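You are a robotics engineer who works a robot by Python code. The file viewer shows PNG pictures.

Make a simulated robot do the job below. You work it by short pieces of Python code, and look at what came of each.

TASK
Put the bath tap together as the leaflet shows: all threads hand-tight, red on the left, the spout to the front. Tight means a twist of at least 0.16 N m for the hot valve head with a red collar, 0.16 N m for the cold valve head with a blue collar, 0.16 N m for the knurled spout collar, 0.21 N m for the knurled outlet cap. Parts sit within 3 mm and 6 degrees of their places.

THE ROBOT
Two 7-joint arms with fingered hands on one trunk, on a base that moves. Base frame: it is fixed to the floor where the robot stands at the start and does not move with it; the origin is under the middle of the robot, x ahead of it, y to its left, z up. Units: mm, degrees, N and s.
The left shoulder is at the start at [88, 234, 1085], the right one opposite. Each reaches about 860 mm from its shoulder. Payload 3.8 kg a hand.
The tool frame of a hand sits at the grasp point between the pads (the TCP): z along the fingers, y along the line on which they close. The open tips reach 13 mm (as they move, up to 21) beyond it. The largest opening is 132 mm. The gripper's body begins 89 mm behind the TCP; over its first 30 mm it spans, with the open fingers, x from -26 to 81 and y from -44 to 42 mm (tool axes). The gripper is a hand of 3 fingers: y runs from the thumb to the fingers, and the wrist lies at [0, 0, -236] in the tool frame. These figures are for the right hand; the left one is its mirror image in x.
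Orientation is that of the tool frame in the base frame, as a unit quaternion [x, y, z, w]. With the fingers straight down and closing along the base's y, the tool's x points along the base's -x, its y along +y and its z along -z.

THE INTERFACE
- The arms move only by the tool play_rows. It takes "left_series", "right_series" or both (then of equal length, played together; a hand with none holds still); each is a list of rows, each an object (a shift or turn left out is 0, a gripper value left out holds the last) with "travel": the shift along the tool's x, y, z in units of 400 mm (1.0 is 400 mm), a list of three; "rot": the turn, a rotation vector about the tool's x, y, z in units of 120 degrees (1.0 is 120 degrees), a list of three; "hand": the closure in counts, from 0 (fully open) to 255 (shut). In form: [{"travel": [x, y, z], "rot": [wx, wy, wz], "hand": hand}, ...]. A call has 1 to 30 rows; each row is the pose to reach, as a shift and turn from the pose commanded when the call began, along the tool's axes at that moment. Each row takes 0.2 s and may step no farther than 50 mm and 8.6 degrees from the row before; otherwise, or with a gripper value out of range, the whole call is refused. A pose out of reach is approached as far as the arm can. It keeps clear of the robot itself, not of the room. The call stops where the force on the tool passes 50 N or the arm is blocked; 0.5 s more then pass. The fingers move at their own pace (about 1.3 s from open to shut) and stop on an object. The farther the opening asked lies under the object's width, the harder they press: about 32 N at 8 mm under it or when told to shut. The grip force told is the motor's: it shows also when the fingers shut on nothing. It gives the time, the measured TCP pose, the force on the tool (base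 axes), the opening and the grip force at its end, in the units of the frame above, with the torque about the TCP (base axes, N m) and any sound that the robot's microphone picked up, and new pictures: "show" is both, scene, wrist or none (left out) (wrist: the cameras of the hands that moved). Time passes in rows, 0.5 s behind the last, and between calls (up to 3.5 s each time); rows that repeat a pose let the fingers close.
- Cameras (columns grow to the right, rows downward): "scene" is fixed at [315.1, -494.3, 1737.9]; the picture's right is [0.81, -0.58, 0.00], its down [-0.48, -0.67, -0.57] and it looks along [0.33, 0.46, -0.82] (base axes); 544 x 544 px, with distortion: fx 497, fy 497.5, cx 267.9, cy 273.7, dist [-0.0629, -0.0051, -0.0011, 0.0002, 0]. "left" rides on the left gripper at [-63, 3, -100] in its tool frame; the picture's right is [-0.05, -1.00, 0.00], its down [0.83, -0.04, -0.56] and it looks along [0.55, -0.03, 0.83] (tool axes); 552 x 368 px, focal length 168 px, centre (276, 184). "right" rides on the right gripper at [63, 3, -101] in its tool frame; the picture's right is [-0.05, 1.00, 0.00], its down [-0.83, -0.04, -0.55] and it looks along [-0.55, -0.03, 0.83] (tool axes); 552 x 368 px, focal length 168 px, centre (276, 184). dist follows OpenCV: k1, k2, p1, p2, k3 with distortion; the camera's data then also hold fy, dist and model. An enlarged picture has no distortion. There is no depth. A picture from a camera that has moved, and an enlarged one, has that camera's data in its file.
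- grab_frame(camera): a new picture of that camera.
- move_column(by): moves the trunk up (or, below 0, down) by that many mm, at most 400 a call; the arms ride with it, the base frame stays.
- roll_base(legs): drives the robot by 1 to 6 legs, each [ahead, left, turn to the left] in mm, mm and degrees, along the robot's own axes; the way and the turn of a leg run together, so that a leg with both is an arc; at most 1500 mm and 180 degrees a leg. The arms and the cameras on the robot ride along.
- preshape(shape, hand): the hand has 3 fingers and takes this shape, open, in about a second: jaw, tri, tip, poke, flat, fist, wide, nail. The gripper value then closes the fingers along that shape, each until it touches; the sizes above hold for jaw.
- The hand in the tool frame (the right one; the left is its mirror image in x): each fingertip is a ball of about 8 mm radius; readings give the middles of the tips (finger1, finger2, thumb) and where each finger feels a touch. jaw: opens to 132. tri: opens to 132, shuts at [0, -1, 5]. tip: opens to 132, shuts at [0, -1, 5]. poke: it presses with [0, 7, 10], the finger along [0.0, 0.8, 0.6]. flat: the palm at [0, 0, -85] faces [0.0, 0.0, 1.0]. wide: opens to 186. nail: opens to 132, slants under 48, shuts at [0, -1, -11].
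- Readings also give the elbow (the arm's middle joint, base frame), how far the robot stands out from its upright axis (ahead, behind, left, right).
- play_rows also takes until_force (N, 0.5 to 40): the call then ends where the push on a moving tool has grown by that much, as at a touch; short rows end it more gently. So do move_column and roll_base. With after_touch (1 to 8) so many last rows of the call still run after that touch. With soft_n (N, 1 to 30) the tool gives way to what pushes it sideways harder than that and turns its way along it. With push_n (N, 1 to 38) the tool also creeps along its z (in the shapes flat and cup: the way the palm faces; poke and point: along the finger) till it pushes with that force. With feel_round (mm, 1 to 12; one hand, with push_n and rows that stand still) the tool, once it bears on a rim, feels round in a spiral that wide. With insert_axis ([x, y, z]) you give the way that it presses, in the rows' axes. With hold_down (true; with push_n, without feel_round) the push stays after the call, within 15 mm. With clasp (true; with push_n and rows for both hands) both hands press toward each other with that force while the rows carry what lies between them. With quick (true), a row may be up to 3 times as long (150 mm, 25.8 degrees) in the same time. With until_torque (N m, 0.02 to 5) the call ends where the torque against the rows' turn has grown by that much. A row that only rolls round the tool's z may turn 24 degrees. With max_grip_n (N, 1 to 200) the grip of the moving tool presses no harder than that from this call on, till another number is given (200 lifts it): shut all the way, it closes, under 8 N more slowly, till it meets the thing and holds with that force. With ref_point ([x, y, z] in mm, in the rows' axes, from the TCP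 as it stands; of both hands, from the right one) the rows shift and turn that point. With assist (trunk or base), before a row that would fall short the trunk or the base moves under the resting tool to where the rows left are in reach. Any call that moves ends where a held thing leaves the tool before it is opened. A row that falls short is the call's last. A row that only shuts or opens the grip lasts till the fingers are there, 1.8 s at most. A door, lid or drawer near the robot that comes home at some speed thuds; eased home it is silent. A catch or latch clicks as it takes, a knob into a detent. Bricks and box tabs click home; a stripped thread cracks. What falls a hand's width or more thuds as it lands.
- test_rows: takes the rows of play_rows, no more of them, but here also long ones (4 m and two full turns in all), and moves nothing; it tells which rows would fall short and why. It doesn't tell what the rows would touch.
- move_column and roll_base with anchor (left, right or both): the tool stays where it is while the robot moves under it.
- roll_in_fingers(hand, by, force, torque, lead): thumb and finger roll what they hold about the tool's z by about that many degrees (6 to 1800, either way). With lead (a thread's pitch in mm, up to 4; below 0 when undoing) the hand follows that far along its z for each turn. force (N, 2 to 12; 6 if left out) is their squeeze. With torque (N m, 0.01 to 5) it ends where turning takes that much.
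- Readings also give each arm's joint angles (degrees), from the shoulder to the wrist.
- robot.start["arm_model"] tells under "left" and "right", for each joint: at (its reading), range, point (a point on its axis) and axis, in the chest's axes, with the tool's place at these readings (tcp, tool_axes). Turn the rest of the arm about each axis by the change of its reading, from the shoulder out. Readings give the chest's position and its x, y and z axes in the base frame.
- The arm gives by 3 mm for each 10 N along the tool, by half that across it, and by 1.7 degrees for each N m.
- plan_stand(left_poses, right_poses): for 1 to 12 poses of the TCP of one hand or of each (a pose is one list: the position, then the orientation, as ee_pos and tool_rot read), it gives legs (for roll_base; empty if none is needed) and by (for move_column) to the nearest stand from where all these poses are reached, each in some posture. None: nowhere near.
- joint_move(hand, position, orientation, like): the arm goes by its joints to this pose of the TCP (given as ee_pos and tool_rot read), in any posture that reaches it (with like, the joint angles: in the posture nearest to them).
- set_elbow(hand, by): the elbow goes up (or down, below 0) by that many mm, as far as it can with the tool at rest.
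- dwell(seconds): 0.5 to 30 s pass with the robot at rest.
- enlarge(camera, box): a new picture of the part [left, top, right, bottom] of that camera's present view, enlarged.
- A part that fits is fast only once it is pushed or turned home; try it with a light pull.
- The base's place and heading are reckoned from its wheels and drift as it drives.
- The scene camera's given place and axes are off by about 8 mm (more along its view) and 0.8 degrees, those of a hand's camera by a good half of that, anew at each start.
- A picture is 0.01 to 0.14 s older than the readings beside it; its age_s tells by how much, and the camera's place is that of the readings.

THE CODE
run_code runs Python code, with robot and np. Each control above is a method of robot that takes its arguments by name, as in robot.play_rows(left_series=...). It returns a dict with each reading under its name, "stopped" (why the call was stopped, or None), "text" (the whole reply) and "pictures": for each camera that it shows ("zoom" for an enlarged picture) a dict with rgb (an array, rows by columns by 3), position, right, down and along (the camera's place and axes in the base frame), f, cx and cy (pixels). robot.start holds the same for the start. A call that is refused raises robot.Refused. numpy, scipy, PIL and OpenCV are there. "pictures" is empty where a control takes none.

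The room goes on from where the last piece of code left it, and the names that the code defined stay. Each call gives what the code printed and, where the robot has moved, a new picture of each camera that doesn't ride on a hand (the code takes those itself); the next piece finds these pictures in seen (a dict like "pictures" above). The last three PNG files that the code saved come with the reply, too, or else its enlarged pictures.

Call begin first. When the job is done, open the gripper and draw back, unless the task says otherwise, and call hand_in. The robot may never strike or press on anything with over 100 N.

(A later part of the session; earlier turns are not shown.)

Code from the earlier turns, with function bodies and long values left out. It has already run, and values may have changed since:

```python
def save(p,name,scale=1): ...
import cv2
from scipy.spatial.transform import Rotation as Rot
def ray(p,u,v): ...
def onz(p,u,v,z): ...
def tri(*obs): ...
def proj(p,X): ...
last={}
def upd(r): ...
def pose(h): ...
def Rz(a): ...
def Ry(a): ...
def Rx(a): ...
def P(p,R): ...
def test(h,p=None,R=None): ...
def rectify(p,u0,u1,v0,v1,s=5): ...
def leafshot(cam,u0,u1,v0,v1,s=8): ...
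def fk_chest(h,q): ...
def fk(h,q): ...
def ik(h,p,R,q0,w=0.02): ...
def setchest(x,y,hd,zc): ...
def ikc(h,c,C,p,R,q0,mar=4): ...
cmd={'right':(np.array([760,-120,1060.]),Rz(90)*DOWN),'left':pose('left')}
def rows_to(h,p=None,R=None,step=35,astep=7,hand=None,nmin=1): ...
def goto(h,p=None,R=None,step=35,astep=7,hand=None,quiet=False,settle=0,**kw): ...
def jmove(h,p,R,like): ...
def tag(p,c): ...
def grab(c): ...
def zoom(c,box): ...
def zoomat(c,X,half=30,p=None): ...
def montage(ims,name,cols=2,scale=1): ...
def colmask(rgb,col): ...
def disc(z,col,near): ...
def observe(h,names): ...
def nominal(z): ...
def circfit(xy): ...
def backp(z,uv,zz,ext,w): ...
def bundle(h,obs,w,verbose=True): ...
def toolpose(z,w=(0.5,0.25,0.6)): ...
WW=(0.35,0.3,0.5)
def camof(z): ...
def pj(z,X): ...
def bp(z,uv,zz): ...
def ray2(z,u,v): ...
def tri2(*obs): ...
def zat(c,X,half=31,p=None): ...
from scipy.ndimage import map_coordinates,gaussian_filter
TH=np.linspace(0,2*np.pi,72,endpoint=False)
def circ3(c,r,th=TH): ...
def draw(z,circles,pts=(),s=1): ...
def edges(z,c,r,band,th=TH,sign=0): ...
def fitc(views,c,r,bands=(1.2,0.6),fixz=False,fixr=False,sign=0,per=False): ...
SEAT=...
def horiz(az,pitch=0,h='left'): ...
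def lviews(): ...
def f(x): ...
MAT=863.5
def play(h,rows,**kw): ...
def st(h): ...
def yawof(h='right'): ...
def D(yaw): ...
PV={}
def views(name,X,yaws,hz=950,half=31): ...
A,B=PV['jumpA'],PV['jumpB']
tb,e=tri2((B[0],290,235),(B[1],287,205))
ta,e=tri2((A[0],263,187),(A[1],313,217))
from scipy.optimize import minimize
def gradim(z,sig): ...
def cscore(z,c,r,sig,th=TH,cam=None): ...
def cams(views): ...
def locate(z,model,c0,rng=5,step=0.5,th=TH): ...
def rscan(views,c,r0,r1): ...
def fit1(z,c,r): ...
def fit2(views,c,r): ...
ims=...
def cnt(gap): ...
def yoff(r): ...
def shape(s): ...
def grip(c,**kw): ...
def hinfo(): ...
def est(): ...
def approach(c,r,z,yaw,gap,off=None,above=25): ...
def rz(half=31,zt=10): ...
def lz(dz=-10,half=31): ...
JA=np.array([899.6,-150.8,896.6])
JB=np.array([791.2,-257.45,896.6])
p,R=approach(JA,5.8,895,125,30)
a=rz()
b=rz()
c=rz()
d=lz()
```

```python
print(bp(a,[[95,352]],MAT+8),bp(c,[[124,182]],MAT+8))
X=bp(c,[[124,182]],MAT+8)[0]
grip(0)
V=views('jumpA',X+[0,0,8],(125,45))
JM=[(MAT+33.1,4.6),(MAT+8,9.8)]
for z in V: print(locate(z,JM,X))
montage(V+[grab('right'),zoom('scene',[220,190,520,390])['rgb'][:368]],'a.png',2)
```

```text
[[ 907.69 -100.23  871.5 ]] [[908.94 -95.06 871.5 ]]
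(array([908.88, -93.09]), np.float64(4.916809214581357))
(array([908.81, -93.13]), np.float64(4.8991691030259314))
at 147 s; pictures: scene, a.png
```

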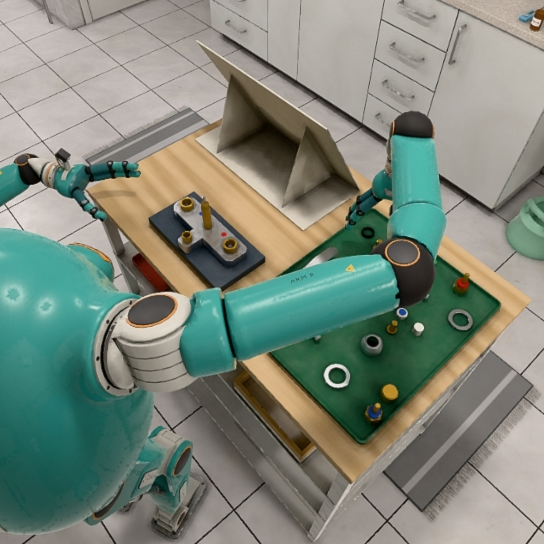

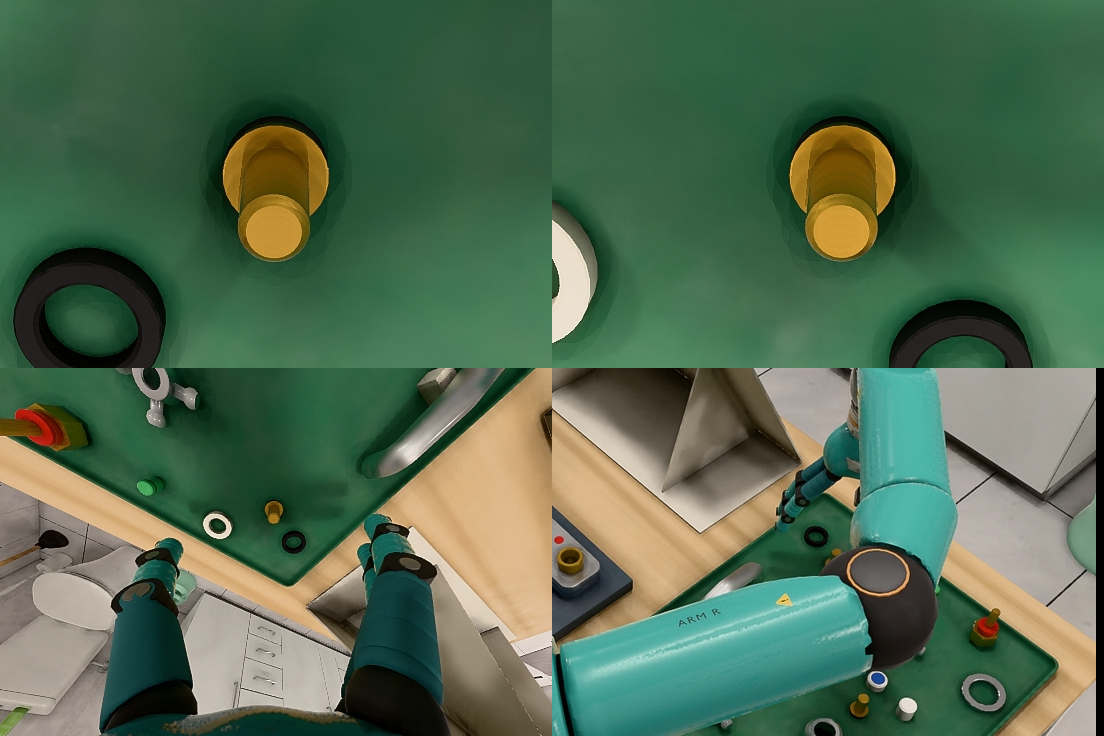

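```python
class Halt(Exception): pass
SHOW=[]
def dm(z,xy,model): return draw(z,[(np.r_[xy[:2],zz],r) for zz,r in model])
def pick(c,model,r,z,yaw,gap,force=8,off=None,minscore=3.0,above=25,half=31,lift=50,close=True,**kw):
    global SHOW
    c=np.array(c[:2],float);SHOW=[]
    p,R=approach(c,r,z,yaw,gap,off,above)
    zz=zat('right',[*c,model[0][0]],half);xy,s=locate(zz,model,c,rng=2.5);SHOW.append(dm(zz,xy,model));print(' hover',xy-c,round(s,1))
    if s<minscore or np.linalg.norm(xy-c)>2: montage(SHOW+[grab('right')],'a.png');raise Halt('not where expected')
    p[:2]+=0.5*(xy-c);c=c+0.5*(xy-c)
    rr=goto('right',p,R,step=8,settle=2,until_force=4,quiet=True)
    zz=zat('right',[*c,model[0][0]],half);xy,s=locate(zz,model,c,rng=2.5);SHOW.append(dm(zz,xy,model));print(' down',xy-c,round(s,1))
    if rr['stopped'] or s<minscore-0.7 or np.linalg.norm(xy-c)>1.8: montage(SHOW+[grab('right')],'a.png');raise Halt('not where expected (down)')
    if not close: montage(SHOW,'a.png');return
    shut(force,lift,half,**kw)
def shut(force,lift,half=31,**kw):
    global ZG
    grip(255,max_grip_n=force,**kw);st('right');hinfo();ZG=cmd['right'][0][2]
    SHOW.append(rz(half))
    goto('right',cmd['right'][0]+[0,0,lift],step=8,settle=1,quiet=True);hinfo()
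    SHOW.append(rz(half));SHOW.append(lz())
    montage(SHOW,'a.png',2)
JA=np.array([908.85,-93.1])
pick(JA,JM,5.8,895,125,30)
```

```text
hover [ 0.19 -0.62] 4.4
 down [-0.18  0.18] 4.3
right p [911.3 -91.3 894.5] ypr [125.08  -0.05  -0.1 ] F [-0.1, 0.1, -0.9] T [0.01, 0.01, -0.02] gap 0.1 gf 8.2 q [ 84  74 -68  71 -87  84  11] 
  tips [[12.3, 9.0, 6.3], [-12.4, 6.4, 5.4], [0.0, -9.6, 3.8]] touch ['right_touch: [[6.9, 5.9, 6.1], [-4.8, 4.3, 5.9], [0.2, -2.1, 3.8]]'] gap 0.1 gf 8.2
  tips [[12.3, 9.0, 6.3], [-12.1, 4.1, 3.3], [0.0, -7.4, 3.8]] touch ['right_touch: [[5.8, 6.7, 6.3], [-4.8, 4.6, 3.1], [-0.3, 0.1, 4.1]]'] gap 0.1 gf 7.6
at 158 s; pictures: scene, a.png
```

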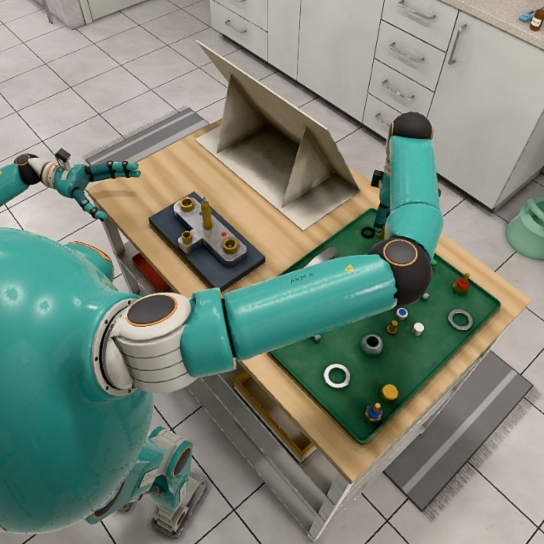

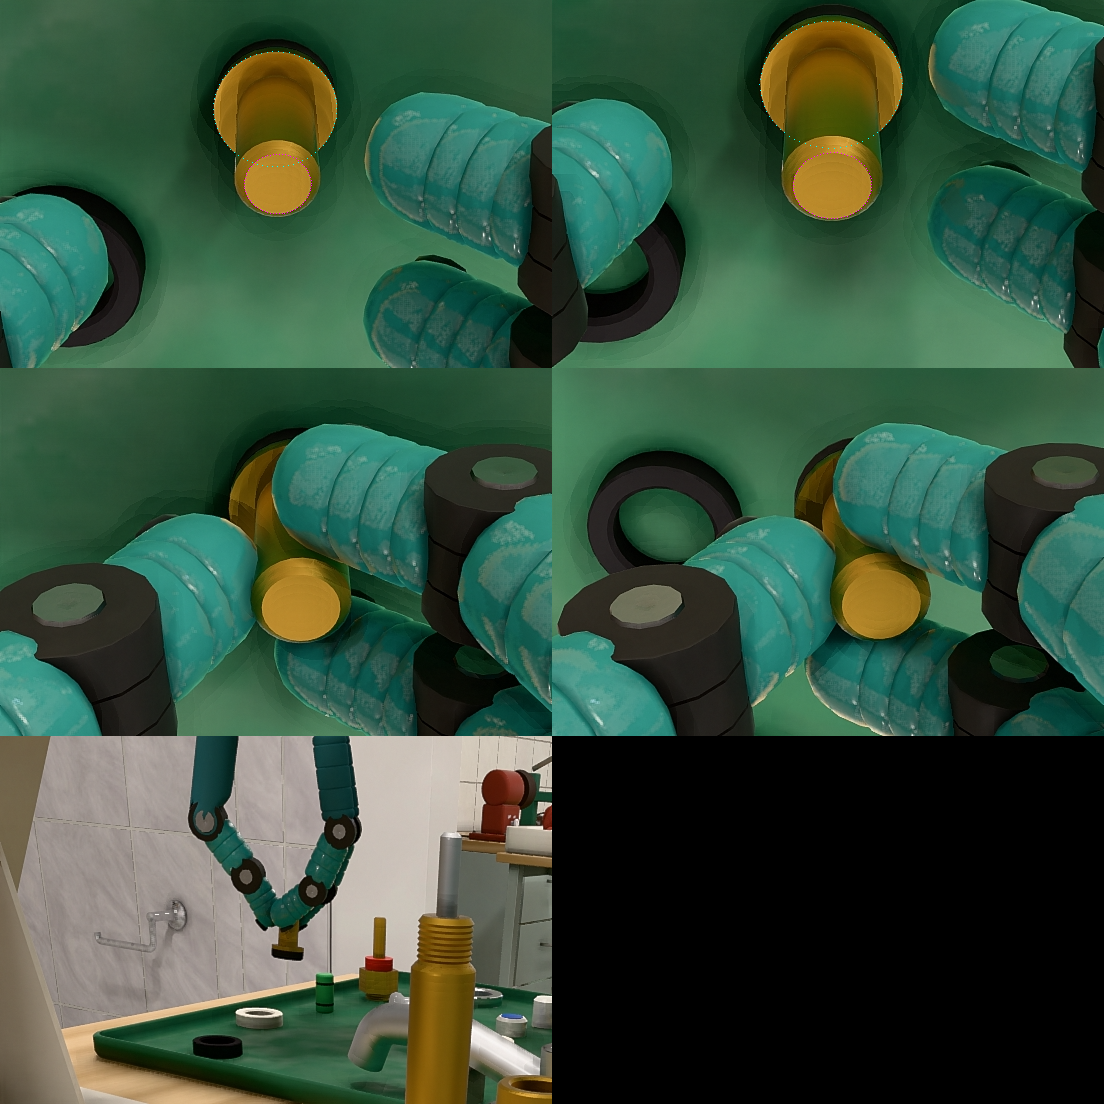

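```python
goto('right',cmd['right'][0]+[0,0,-35],step=10,quiet=True)
grip(255,max_grip_n=4);hinfo();a=rz()
upd(robot.dwell(seconds=3));hinfo();b=rz();c=lz(-15)
save(c,'b.png',2)
montage([a,b],'a.png',2)
```

```text
tips [[12.3, 9.0, 6.3], [-12.1, 4.1, 3.3], [0.0, -7.4, 3.8]] touch ['right_touch: [[6.5, 6.6, 5.1], [-4.7, 4.6, 3.8], [-0.1, -0.2, 4.6]]'] gap 0.1 gf 3.9
  tips [[12.0, 9.3, 6.0], [-12.1, 4.1, 3.3], [0.0, -7.4, 3.8]] touch ['right_touch: [[5.7, 7.0, 5.8], [-5.3, 5.4, 3.6], [-0.5, 0.0, 4.0]]'] gap 0.1 gf 3.9
at 163 s; pictures: scene, b.png, a.png
```

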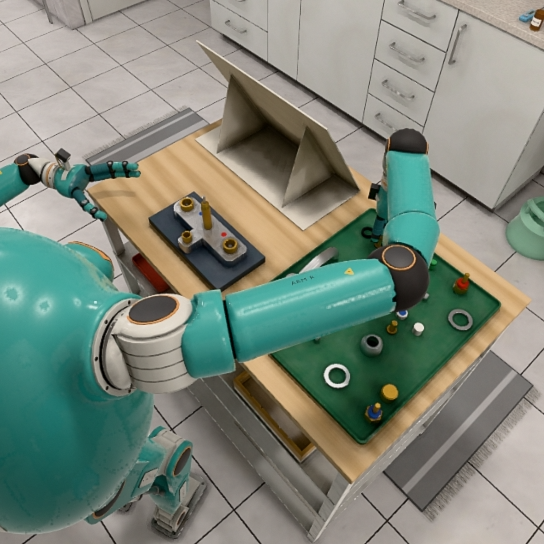

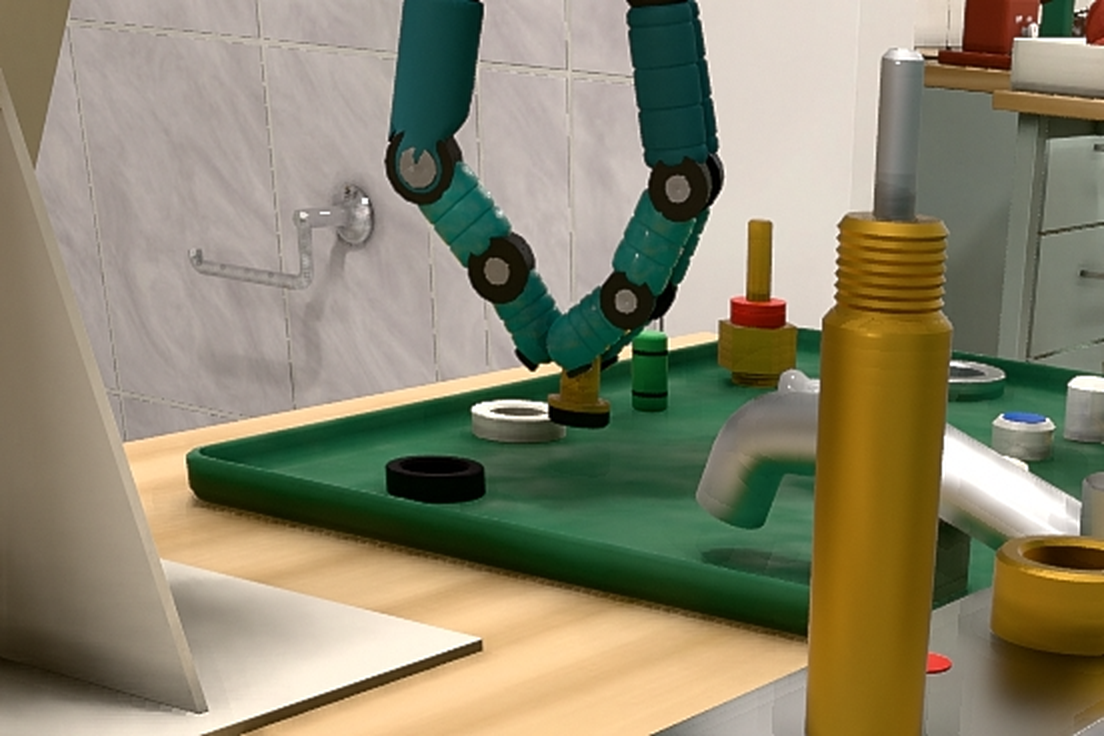

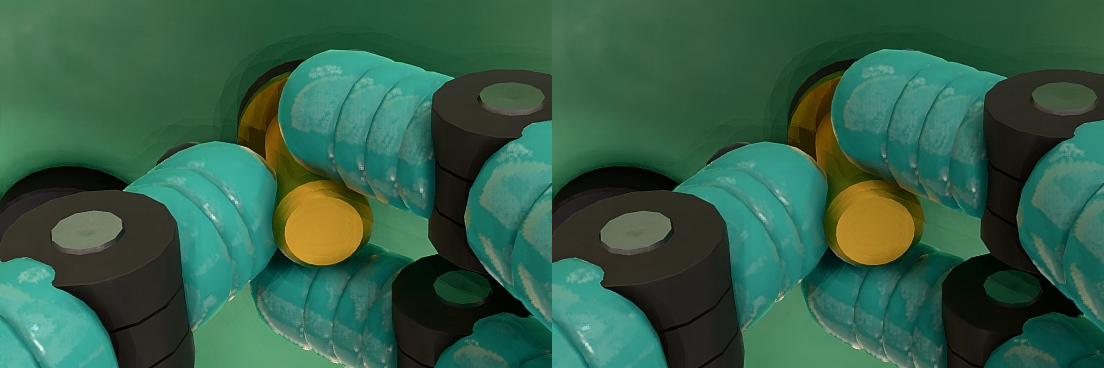

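```python
class Rev:
    def __init__(s,outer,inner=None,circles=None,lines=None):
        s.o=np.array(outer,float);s.i=None if inner is None else np.array(inner,float)
        s.circles=circles if circles is not None else [tuple(x) for x in outer]+([] if inner is None else [tuple(x) for x in inner if x[1]>0])
        s.lines=lines if lines is not None else [(a[0],b[0],a[1]) for a,b in zip(outer[:-1],outer[1:]) if abs(a[1]-b[1])<0.05 and b[0]-a[0]>2]
    def inside(s,Q):
        h=Q[...,2];rho=np.hypot(Q[...,0],Q[...,1])
        m=(h>s.o[0,0]+.2)&(h<s.o[-1,0]-.2)&(rho<np.interp(h,s.o[:,0],s.o[:,1])-.25)
        if s.i is not None: m&=rho>np.interp(h,s.i[:,0],s.i[:,1])+.25
        return m
    def pts(s,camloc):
        Pn=[];Tn=[]
        for h,r in s.circles:
            th=np.linspace(0,2*np.pi,max(16,int(5*r)),endpoint=False)
            Pn.append(circ3([0,0,h],r,th));Tn.append(np.c_[-np.sin(th),np.cos(th),0*th])
        az=np.arctan2(camloc[1],camloc[0]);d=np.hypot(*camloc[:2])
        for h0,h1,r in s.lines:
            hs=np.arange(h0+.3,h1,0.6)
            for sg in(1,-1):
                a=az+sg*np.arccos(min(1,r/d));Pn.append(np.c_[0*hs+r*np.cos(a),0*hs+r*np.sin(a),hs]);Tn.append(np.tile([0,0,1.],(len(hs),1)))
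        Pn=np.vstack(Pn);Tn=np.vstack(Tn);dv=camloc-Pn;dv/=np.linalg.norm(dv,axis=1)[:,None]
        vis=~s.inside(Pn[:,None]+dv[:,None]*np.arange(0.7,70,0.7)[None,:,None]).any(1)
        return Pn[vis],Tn[vis]
def tiltR(t): return Rot.from_rotvec([t[0],t[1],0],degrees=True).as_matrix()
def prj(z,cam,X):
    k=(X-cam[0])@cam[1]; return np.c_[z['cx']-0.5+z['f']*k[:,0]/k[:,2],z['cy']-0.5+z['f']*k[:,1]/k[:,2]]
def tealmask(z):
    if 'teal' not in z:
        a=z['rgb'].astype(float);R,G,B=a[...,0],a[...,1],a[...,2]
        m=((G>1.35*R)&(B>1.3*R)&(B>0.82*G)&(B<1.3*G)&(G>25)).astype(np.uint8)
        z['teal']=cv2.morphologyEx(cv2.morphologyEx(m,cv2.MORPH_OPEN,np.ones((5,5))),cv2.MORPH_DILATE,np.ones((5,5))).astype(np.float32)
    return z['teal']
def escore(z,cam,Pn,Tn,x,sig):
    M=tiltR(x[3:5]);X=Pn@M.T+x[:3];U=prj(z,cam,X);T=prj(z,cam,X+0.1*Tn@M.T)-U;L=np.linalg.norm(T,axis=1);T/=L[:,None]+1e-9
    gx,gy=gradim(z,sig);m1=U[:,0].astype(np.float32)[None];m2=U[:,1].astype(np.float32)[None]
    a=cv2.remap(gx,m1,m2,cv2.INTER_LINEAR)[0];b=cv2.remap(gy,m1,m2,cv2.INTER_LINEAR)[0]
    n=np.linalg.norm(a*T[:,1:2]-b*T[:,:1],axis=1);t=np.linalg.norm(a*T[:,:1]+b*T[:,1:2],axis=1)
    return np.sqrt(np.maximum(n-t,0)*sig+0.3).mean()
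def fitrev(model,views,x0,free=(0,1,2,3,4),prior=(3,3,2,6,6),grid=0,sigs=(3.0,1.8,1.0)):
    x0=np.array(list(x0)+[0,0][:5-len(x0)],float);x=x0.copy();cs=cams(views);free=list(free);prior=np.array(prior,float)
    def prep(x):
        out=[]
        for z,cam in zip(views,cs):
            Pn,Tn=model.pts(tiltR(x[3:5]).T@(cam[0]-x[:3]))
            U=prj(z,cam,Pn@tiltR(x[3:5]).T+x[:3]).astype(np.float32)
            k=(cv2.remap(tealmask(z),U[None,:,0].copy(),U[None,:,1].copy(),cv2.INTER_NEAREST,borderMode=cv2.BORDER_CONSTANT,borderValue=1)[0]<.5)
            out.append((Pn[k],Tn[k]) if k.sum()>5 else (Pn,Tn))
        return out
    def tot(y,sig,PT):
        xx=x.copy();xx[free]=y
        return -np.mean([escore(z,cam,*pt,xx,sig) for z,cam,pt in zip(views,cs,PT)])+0.05*(((xx-x0)/prior)**2).sum()
    if grid:
        PT=prep(x);g=np.arange(-grid,grid+1e-6,0.5);y0=x[free]
        def add(a,b):
            y=y0.copy();y[0]+=a;y[1]+=b;return y
        x[free]=min((add(a,b) for a in g for b in g),key=lambda y:tot(y,1.8,PT));sigs=sigs[1:]
    for sig in sigs:
        PT=prep(x);y0=x[free];stp=np.array([.3,.3,.3,1,1])[free]*sig
        s=minimize(tot,y0,args=(sig,PT),method='Nelder-Mead',options=dict(initial_simplex=[y0]+[y0+e for e in np.diag(stp)],xatol=0.03,fatol=2e-3,maxfev=500));x[free]=s.x
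    return x,[round(float(escore(z,cam,*pt,x,1.0)),1) for z,cam,pt in zip(views,cs,PT)]
def drawrev(z,items,s=1):
    im=cv2.resize(z['rgb'],None,fx=s,fy=s,interpolation=cv2.INTER_CUBIC) if s!=1 else z['rgb'].copy();cam=cams([z])[0]
    for i,(m,x) in enumerate(items):
        x=np.array(list(x)+[0,0][:5-len(x)],float);M=tiltR(x[3:5]);Pn,_=m.pts(M.T@(cam[0]-x[:3]))
        for u,v in (prj(z,cam,Pn@M.T+x[:3])+.5)*s-.5:
            if abs(u)<5000 and abs(v)<5000: cv2.circle(im,(int(round(u)),int(round(v))),0 if s==1 else 1,[(255,0,255),(0,255,255),(255,255,0)][i%3],-1)
    return im
BODY=906.4
mJ=Rev([(0,9),(4,9),(4.01,9.8),(8,9.8),(8.01,5.7),(32,5.7),(33.1,4.6)],circles=[(0,9),(4,9.8),(8,9.8),(32,5.7),(33.1,4.6)])
mBoss=Rev([(0,15.2),(12,15.2),(13,14.2)],[(0,10.5),(12,10.5),(13,11.5)],circles=[(0,15.2),(12,15.2),(13,14.2),(13,11.5),(12,10.5)])
def carry(wps,R=None,step=25):
    for w in wps: goto('right',w,R,step=step,quiet=True)
carry([cmd['right'][0]+[0,0,90],[720,-60,1000],[640,75,985]],D(125))
goto('right',[637.5,75,965],D(125),settle=2);hinfo()
a=rz(36,25);b=lz(-30)
p,R=est()
x,s=fitrev(mJ,[a,b],np.r_[p+R.apply([0,5,31.5]),0,0]);print('part',x,s,'tool',R.inv().apply(x[:3]-p))
y,s=fitrev(mBoss,[a,b],[*SEAT['hot'][:2],BODY],free=(0,1,2));print('seat',y,s)
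montage([drawrev(z,[(mJ,x),(mBoss,y)],2) for z in(a,b)],'a.png',1)
```

```text
right p [637.8  73.9 963.8] ypr [124.87   0.05   0.1 ] F [0.7, -0.2, -0.2] T [-0.01, 0.0, -0.03] gap 0.1 gf 4.1 q [ 97  64 -67 120 -83  91  73] 
  tips [[12.4, 9.2, 6.3], [-12.1, 4.1, 3.3], [0.0, -7.4, 3.8]] touch ['right_touch: [[6.3, 6.7, 4.3], [-5.6, 5.7, 3.8], [0.1, 0.2, 3.5]]'] gap 0.1 gf 4.1
part [634.68  73.46 932.53   3.19  -3.6 ] [2.8, 2.7] tool [-0.6   3.18 32.41]
seat [634.42  73.85 907.18   0.     0.  ] [2.9, 2.8]
at 169 s; pictures: scene, a.png
```

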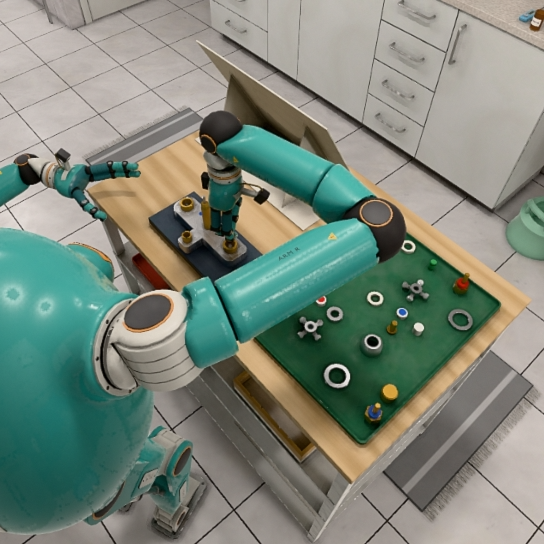

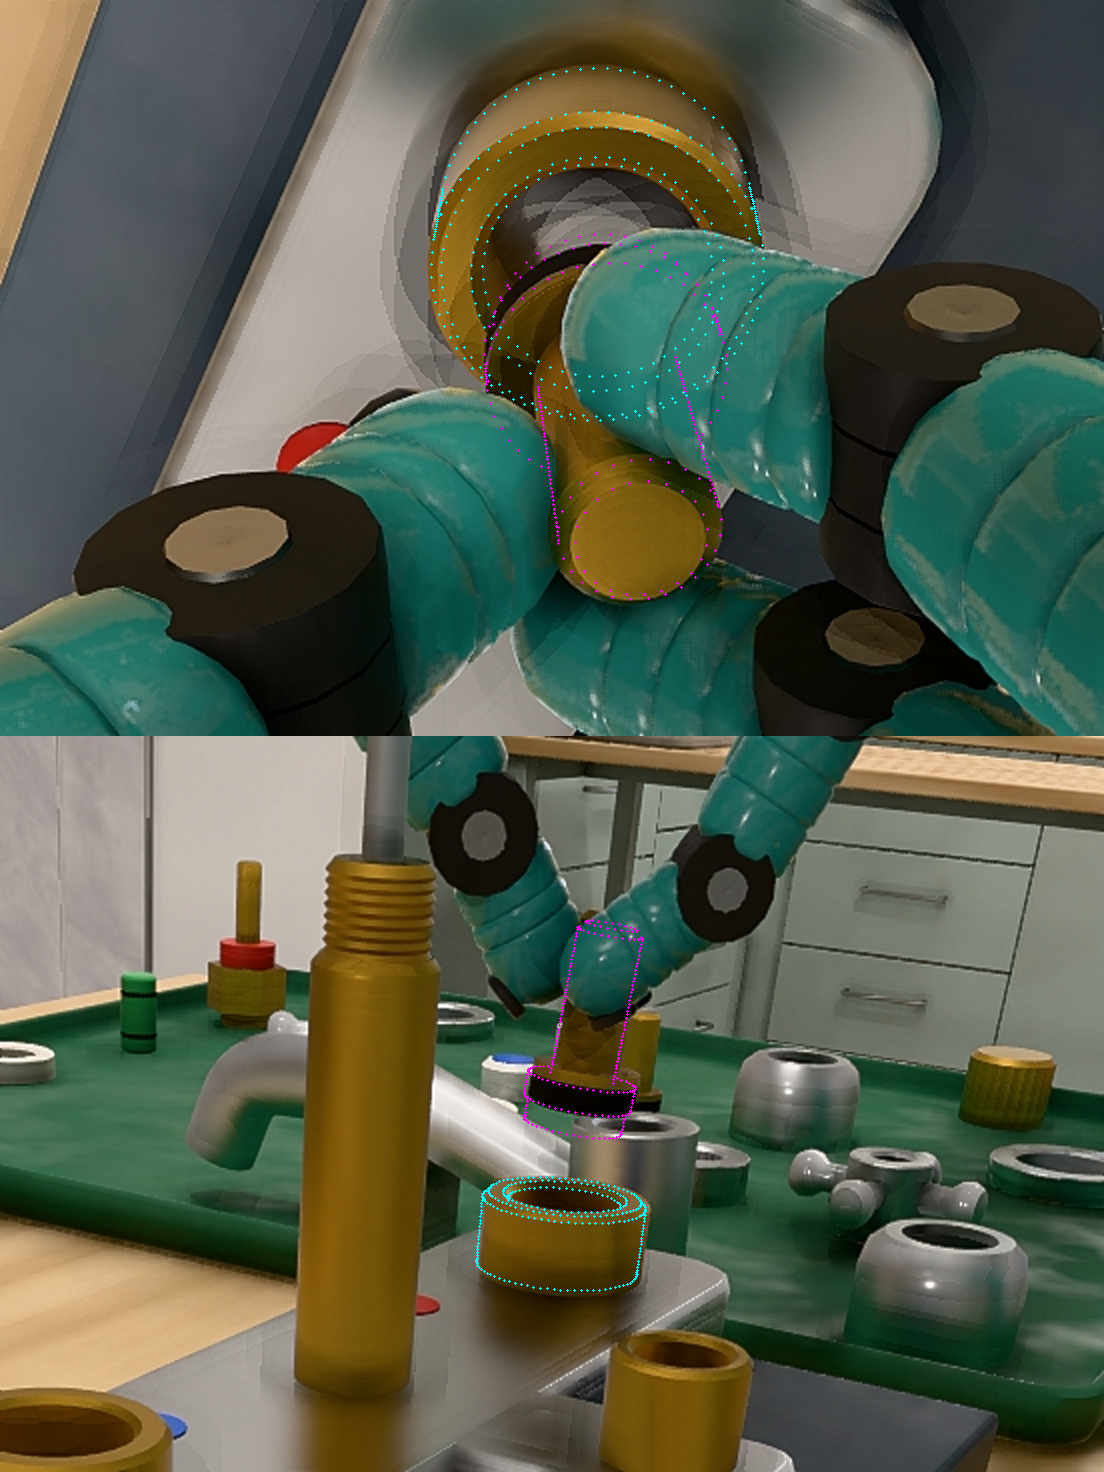

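```python
mJ=Rev([(0,9),(4,9),(4.01,9.8),(7,9.8),(7.01,5.7),(31,5.7),(32,4.6)],circles=[(0,9),(4,9.8),(7,9.8),(31,5.7),(32,4.6)])
x,s=fitrev(mJ,[a,b],[634.7,73.5,935.7,3,-3.6],sigs=(1.8,1.0));print('part',x,s,'tool',R.inv().apply(x[:3]-p))
def crop(im,z,X,w=250,h=250,s=3):
    u,v=pj(z,X)[0]*s; u=int(np.clip(u,w,im.shape[1]-w));v=int(np.clip(v,h,im.shape[0]-h)); return im[v-h:v+h,u-w:u+w]
def showfit(views,items,X,name='a.png',s=3,w=275,h=330):
    montage([crop(drawrev(z,items,s),z,X,w,h,s) for z in views],name,2)
showfit([a,b],[(mJ,x),(mBoss,y)],x[:3]+[0,0,8])
```

```text
part [634.29  73.41 935.88   4.87  -1.45] [3.0, 2.7] tool [-0.78  3.53 29.06]
at 169 s; pictures: a.png
```

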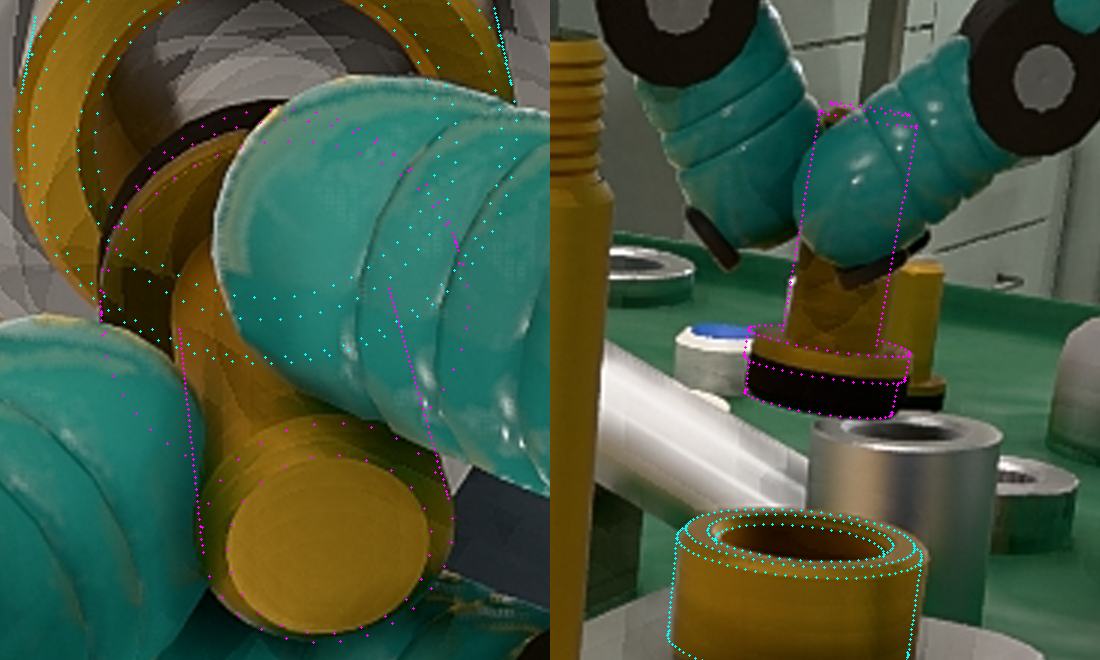

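```python
def align(x,tgt,k=1.0,**kw):
    "move so the part's reference x[:3] goes to tgt, and its tilt shrinks by k"
    p,R=cmd['right'];Q=Rot.from_rotvec([-k*x[3],-k*x[4],0],degrees=True)
    return goto('right',np.array(tgt)+Q.apply(p-x[:3]),Q*R,step=8,astep=3,settle=2,quiet=True,**kw)
def look(m,x0,sm,y0,half=36,zt=25,ldz=None,free=(0,1,2,3,4),sfree=(0,1,2),name='a.png',sigs=(1.8,1.0),lhalf=31,w=275,h=330,s=3):
    global VA,VB
    x0=np.array(list(x0)+[0,0][:5-len(x0)],float)
    mid=(x0[:3]+np.array(y0[:3])+[0,0,sm.o[-1,0]])/2+[0,0,m.o[-1,0]/3]
    VA=zat('right',mid,half);VB=zat('left',mid,lhalf)
    x,s1=fitrev(m,[VA,VB],x0,free,sigs=sigs);y,s2=fitrev(sm,[VA,VB],y0,sfree,sigs=sigs)
    p,R=toolpose(VA,WW)
    print('part',x,s1,'in tool',R.inv().apply(x[:3]-p),'| seat',y[:3],s2,'| d',x[:3]-y[:3])
    showfit([VA,VB],[(m,x),(sm,y)],mid,name,s,w,h);return x,y
t=np.r_[y[:2],y[2]+13+4]
align(x,t,0.9,until_force=3)
x,y=look(mJ,np.r_[t,0.5,0],mBoss,y)
```

```text
part [633.57  73.99 924.     0.84   0.09] [2.9, 3.0] in tool [-1.    3.65 29.16] | seat [634.68  73.15 907.09] [3.0, 2.3] | d [-1.12  0.84 16.91]
at 170 s; pictures: scene, a.png
```

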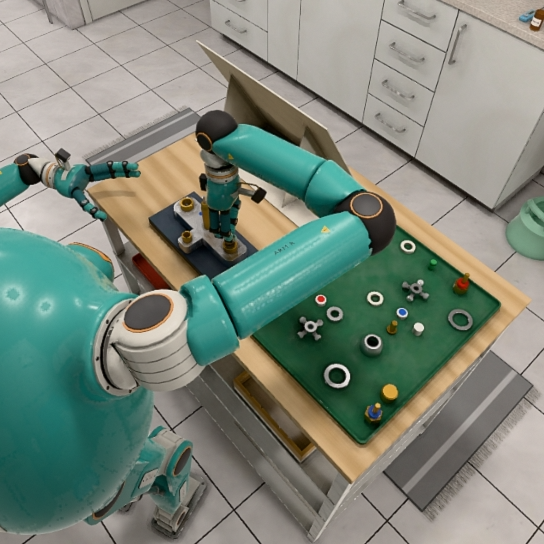

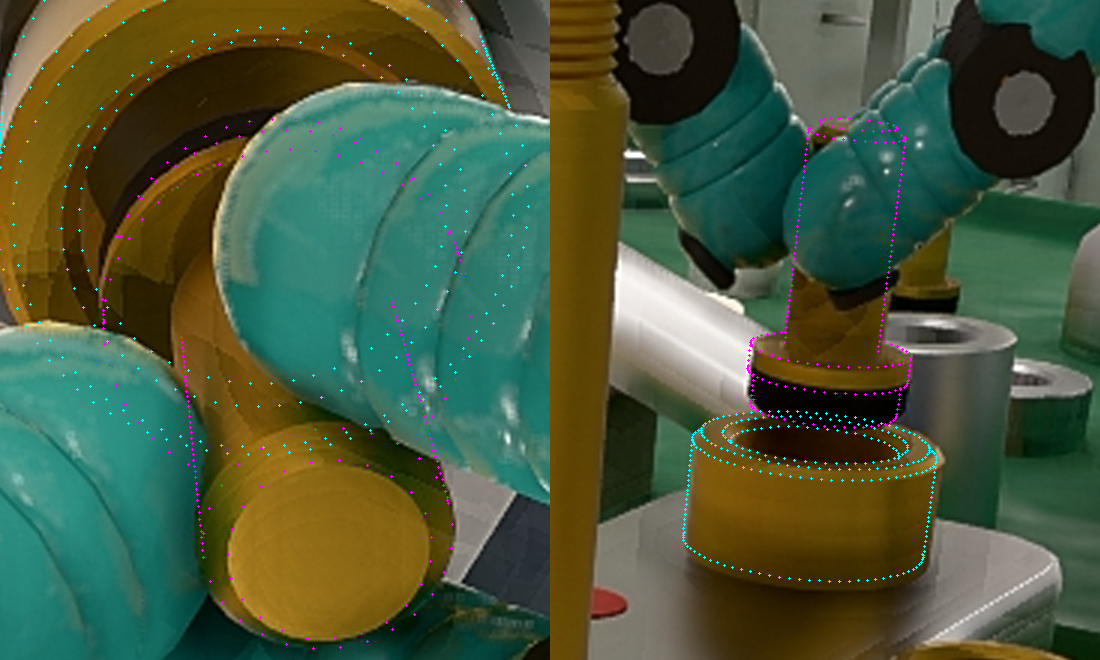

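```python
def shift(d,**kw):
    kw.setdefault('step',8);kw.setdefault('settle',2)
    return goto('right',cmd['right'][0]+np.array(d,float),quiet=True,**kw)
def lower(dz,f=3,step=1.2,**kw):
    z0=cmd['right'][0][2]
    r=goto('right',cmd['right'][0]-[0,0,dz],step=step,until_force=f,quiet=True,settle=1,**kw)
    if not r['stopped']: st('right')
    print(' went down',round(z0-pose('right')[0][2],1));hinfo();return r
shift([0.8,-0.6,0])
lower(19,2.5)
montage([rz(36,15),lz(-15)],'a.png',2)
```

```text
right p [639.7  77.7 936.6] ypr [125.01   2.93   3.39] F [0.8, 0.5, 0.1] T [-0.02, 0.03, -0.01] gap 0.1 gf 4.1 q [ 96  60 -70 116 -85  92  72] stopped in row 16 (right hand): the force on the tool changed by as much as was asked; the commanded pose now 
 went down 16.2
  tips [[12.4, 9.2, 6.3], [-12.1, 4.1, 3.3], [0.0, -7.4, 3.8]] touch ['right_touch: [[5.9, 6.7, 5.0], [-4.9, 4.0, 3.9], [0.8, -0.1, 4.0]]'] gap 0.1 gf 4.1
at 174 s; pictures: scene, a.png
```

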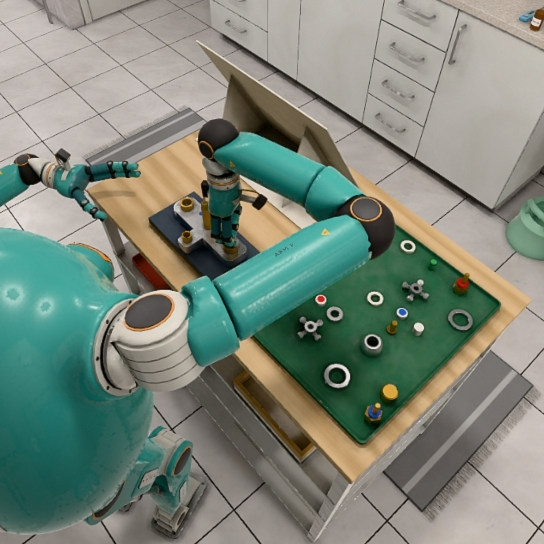

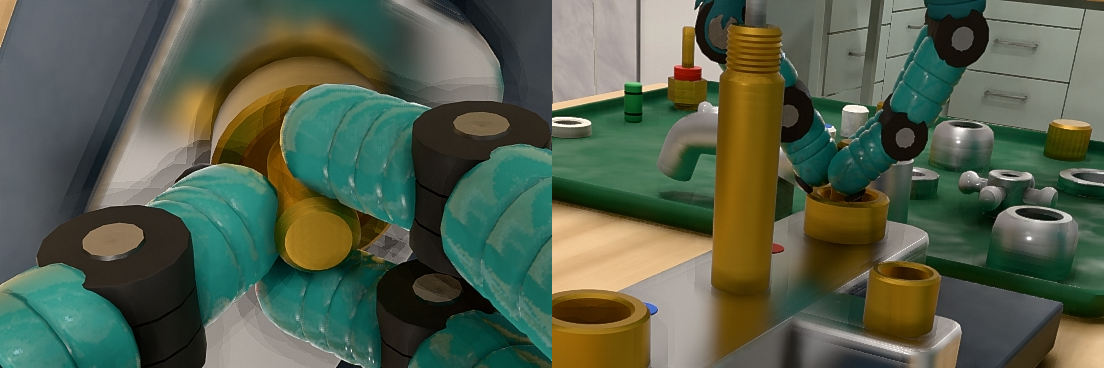

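```python
grip(cnt(28));hinfo()
shift([0,0,35])
goto('right',R=D(125),quiet=True,settle=2)
x,y=look(mJ,[634.6,73.2,907,0,0],mBoss,[634.6,73.2,907])
```

```text
tips [[12.0, 22.8, 5.0], [-11.7, 22.6, 5.2], [0.2, -24.3, 5.2]] touch [] gap 28.9 gf 0.1
part [633.77  73.93 907.48   1.63   2.47] [2.0, 1.8] in tool [-0.88  6.52 63.44] | seat [634.75  73.61 907.17] [2.7, 2.1] | d [-0.99  0.32  0.3 ]
at 178 s; pictures: scene, a.png
```

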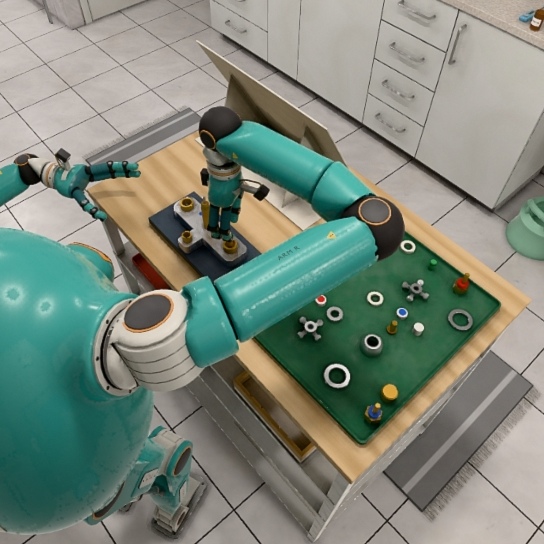

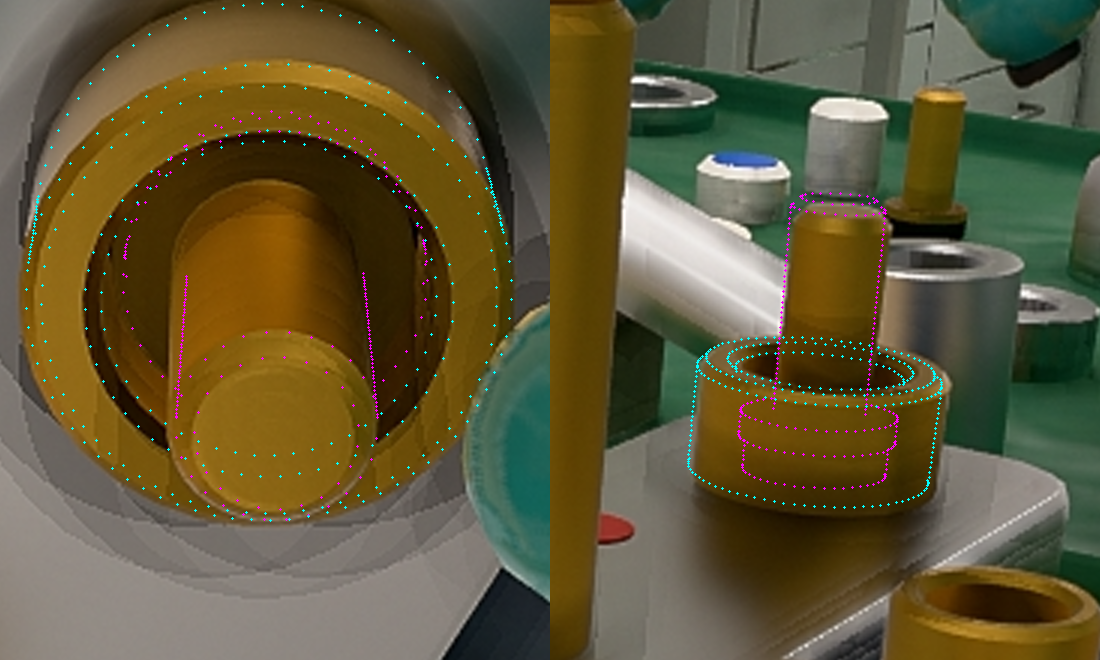

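```python
carry([[640,70,1000],[700,-80,1000],[791,-257,950]],D(125))
pick(JB,JM,5.8,894.5,125,28,force=4)
```

```text
hover [-0.07  0.5 ] 4.3
 down [-0.42 -0.79] 4.0
right p [ 792.9 -256.2  894.7] ypr [125.08   0.     0.26] F [0.9, -0.2, 0.5] T [0.02, -0.02, -0.02] gap 0.2 gf 3.2 q [ 66 109 -69 105 -77  68   8] 
  tips [[11.9, 9.4, 5.5], [-12.2, 8.7, 5.8], [0.3, -9.1, 4.8]] touch ['right_touch: [[4.6, 7.1, 6.0], [-5.6, 6.5, 6.2], [-0.4, -2.7, 5.4]]'] gap 0.2 gf 3.2
  tips [[12.3, 8.9, 3.9], [-11.8, 9.7, 5.7], [-0.2, -7.9, 5.1]] touch ['right_touch: [[6.2, 7.3, 5.2], [-5.5, 6.1, 5.7], [-0.3, -1.4, 5.1]]'] gap 0.2 gf 3.4
at 189 s; pictures: scene, a.png
```

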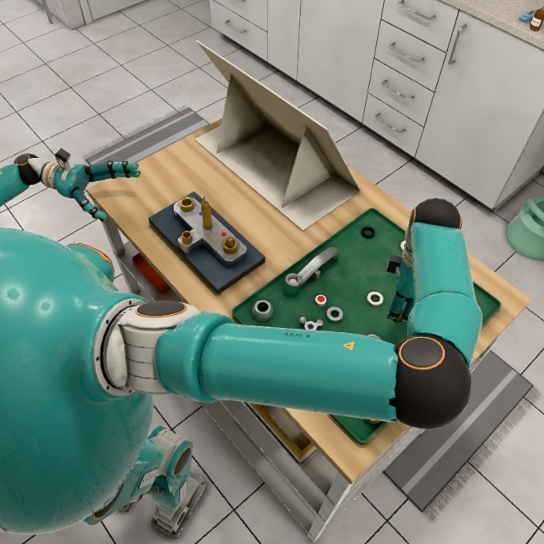

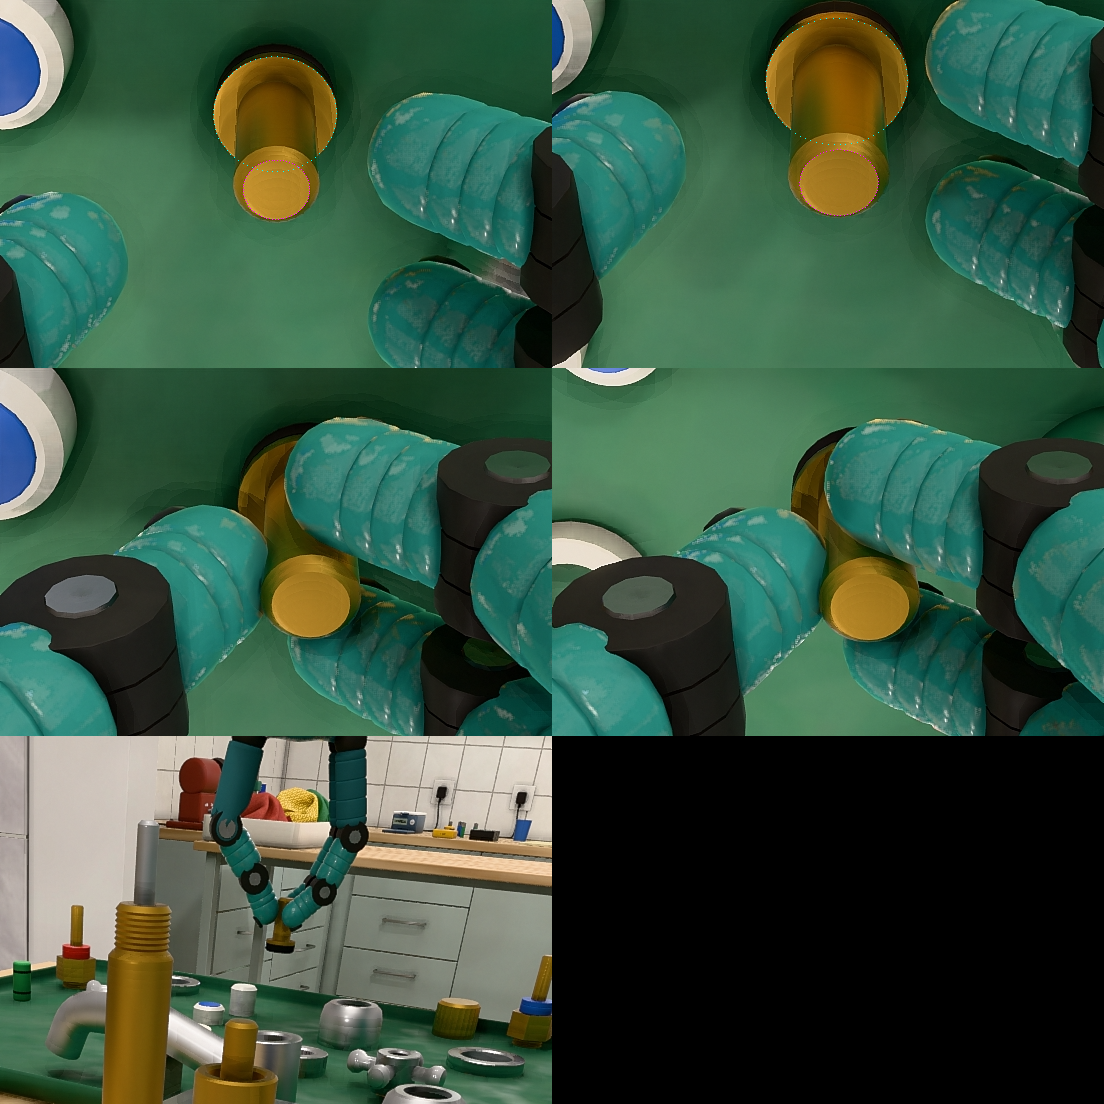

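```python
def to_cold(yaw=135,hz=1055):
    p=cmd['right'][0]
    carry([[p[0],p[1],max(p[2],985)],[700,-40,hz-20],[640,70,hz],[624,231,hz]],D(yaw))
to_cold()
goto('right',[624.5,232,965],D(135),step=20,settle=2,until_force=5);hinfo();print(last['right_elbow'])
p,R=est()
x,y=look(mJ,np.r_[p+R.apply([0,3,29.5]),2,-2],mBoss,[*SEAT['cold'][:2],BODY+.4],sigs=(3,1.8,1))
```

```text
right p [624.1 233.5 965.1] ypr [134.82   0.09   0.21] F [0.4, -0.1, -0.7] T [0.02, -0.02, -0.04] gap 0.2 gf 2.6 q [106  37 -72  91 -86  92  62] 
  tips [[12.3, 8.9, 3.9], [-11.8, 9.7, 5.7], [-0.2, -7.9, 5.1]] touch ['right_touch: [[5.8, 7.2, 5.5], [-6.8, 7.1, 4.8], [-0.4, -1.4, 4.4]]'] gap 0.2 gf 2.6
[681.4, -58.9, 1185.5]
part [619.77 231.57 935.14   2.53  -0.01] [2.7, 3.0] in tool [-1.67  4.11 30.07] | seat [621.37 229.63 906.41] [2.7, 3.5] | d [-1.6   1.94 28.73]
at 200 s; pictures: scene, a.png
```

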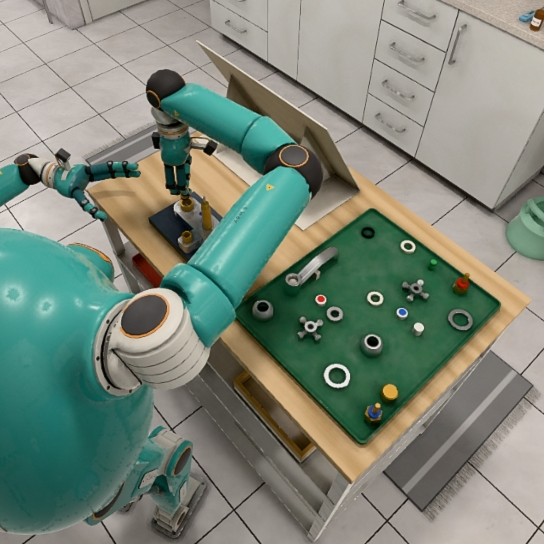

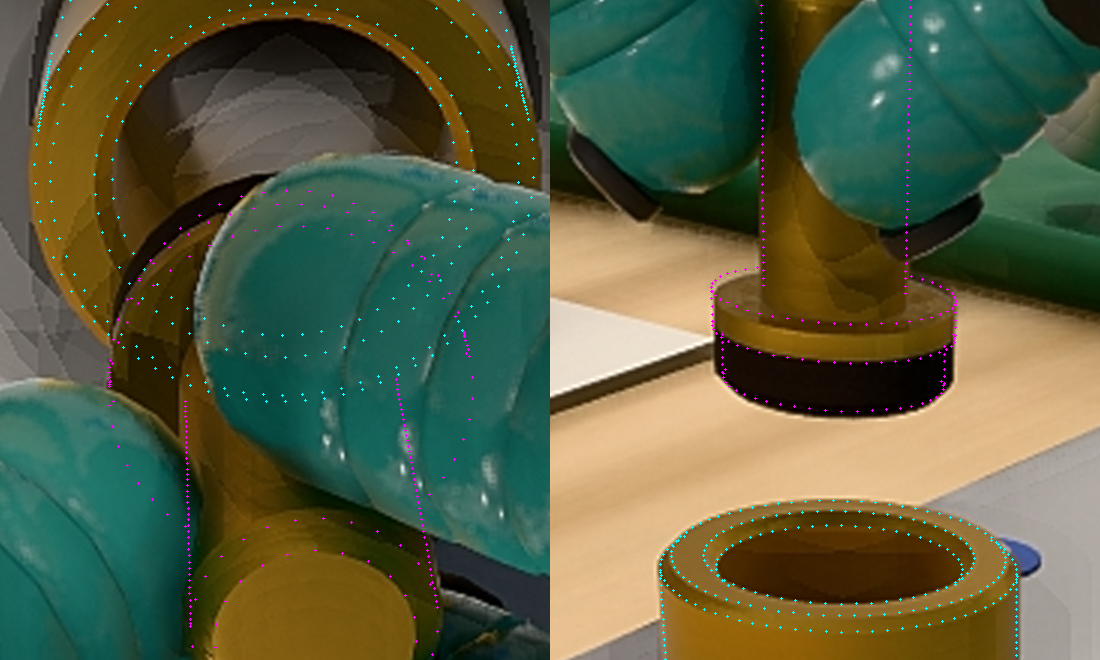

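```python
mJ=Rev([(0,8.9),(0.8,9.75),(4.3,9.75),(6.4,9.75),(6.41,5.75),(30.4,5.75),(31.5,4.6)],circles=[(0,8.9),(0.8,9.75),(4.3,9.75),(6.4,9.75),(30.4,5.75),(31.5,4.6)],lines=[(0.8,6.4,9.75),(6.5,30.4,5.75)])
x,y=look(mJ,x,mBoss,y)
t=np.r_[y[:2],y[2]+13+4]
align(x,t,0.7,until_force=3)
x,y=look(mJ,np.r_[t,0.3*x[3:5]],mBoss,y)
```

```text
part [620.15 231.12 934.93   1.1   -1.2 ] [3.1, 4.0] in tool [-1.08  4.17 30.28] | seat [621.39 229.63 906.41] [2.8, 3.5] | d [-1.23  1.49 28.52]
part [622.05 230.12 923.69   1.29  -0.27] [2.8, 4.1] in tool [-1.19  3.76 29.91] | seat [621.64 229.12 906.11] [2.6, 2.8] | d [ 0.4   1.   17.58]
at 201 s; pictures: scene, a.png
```

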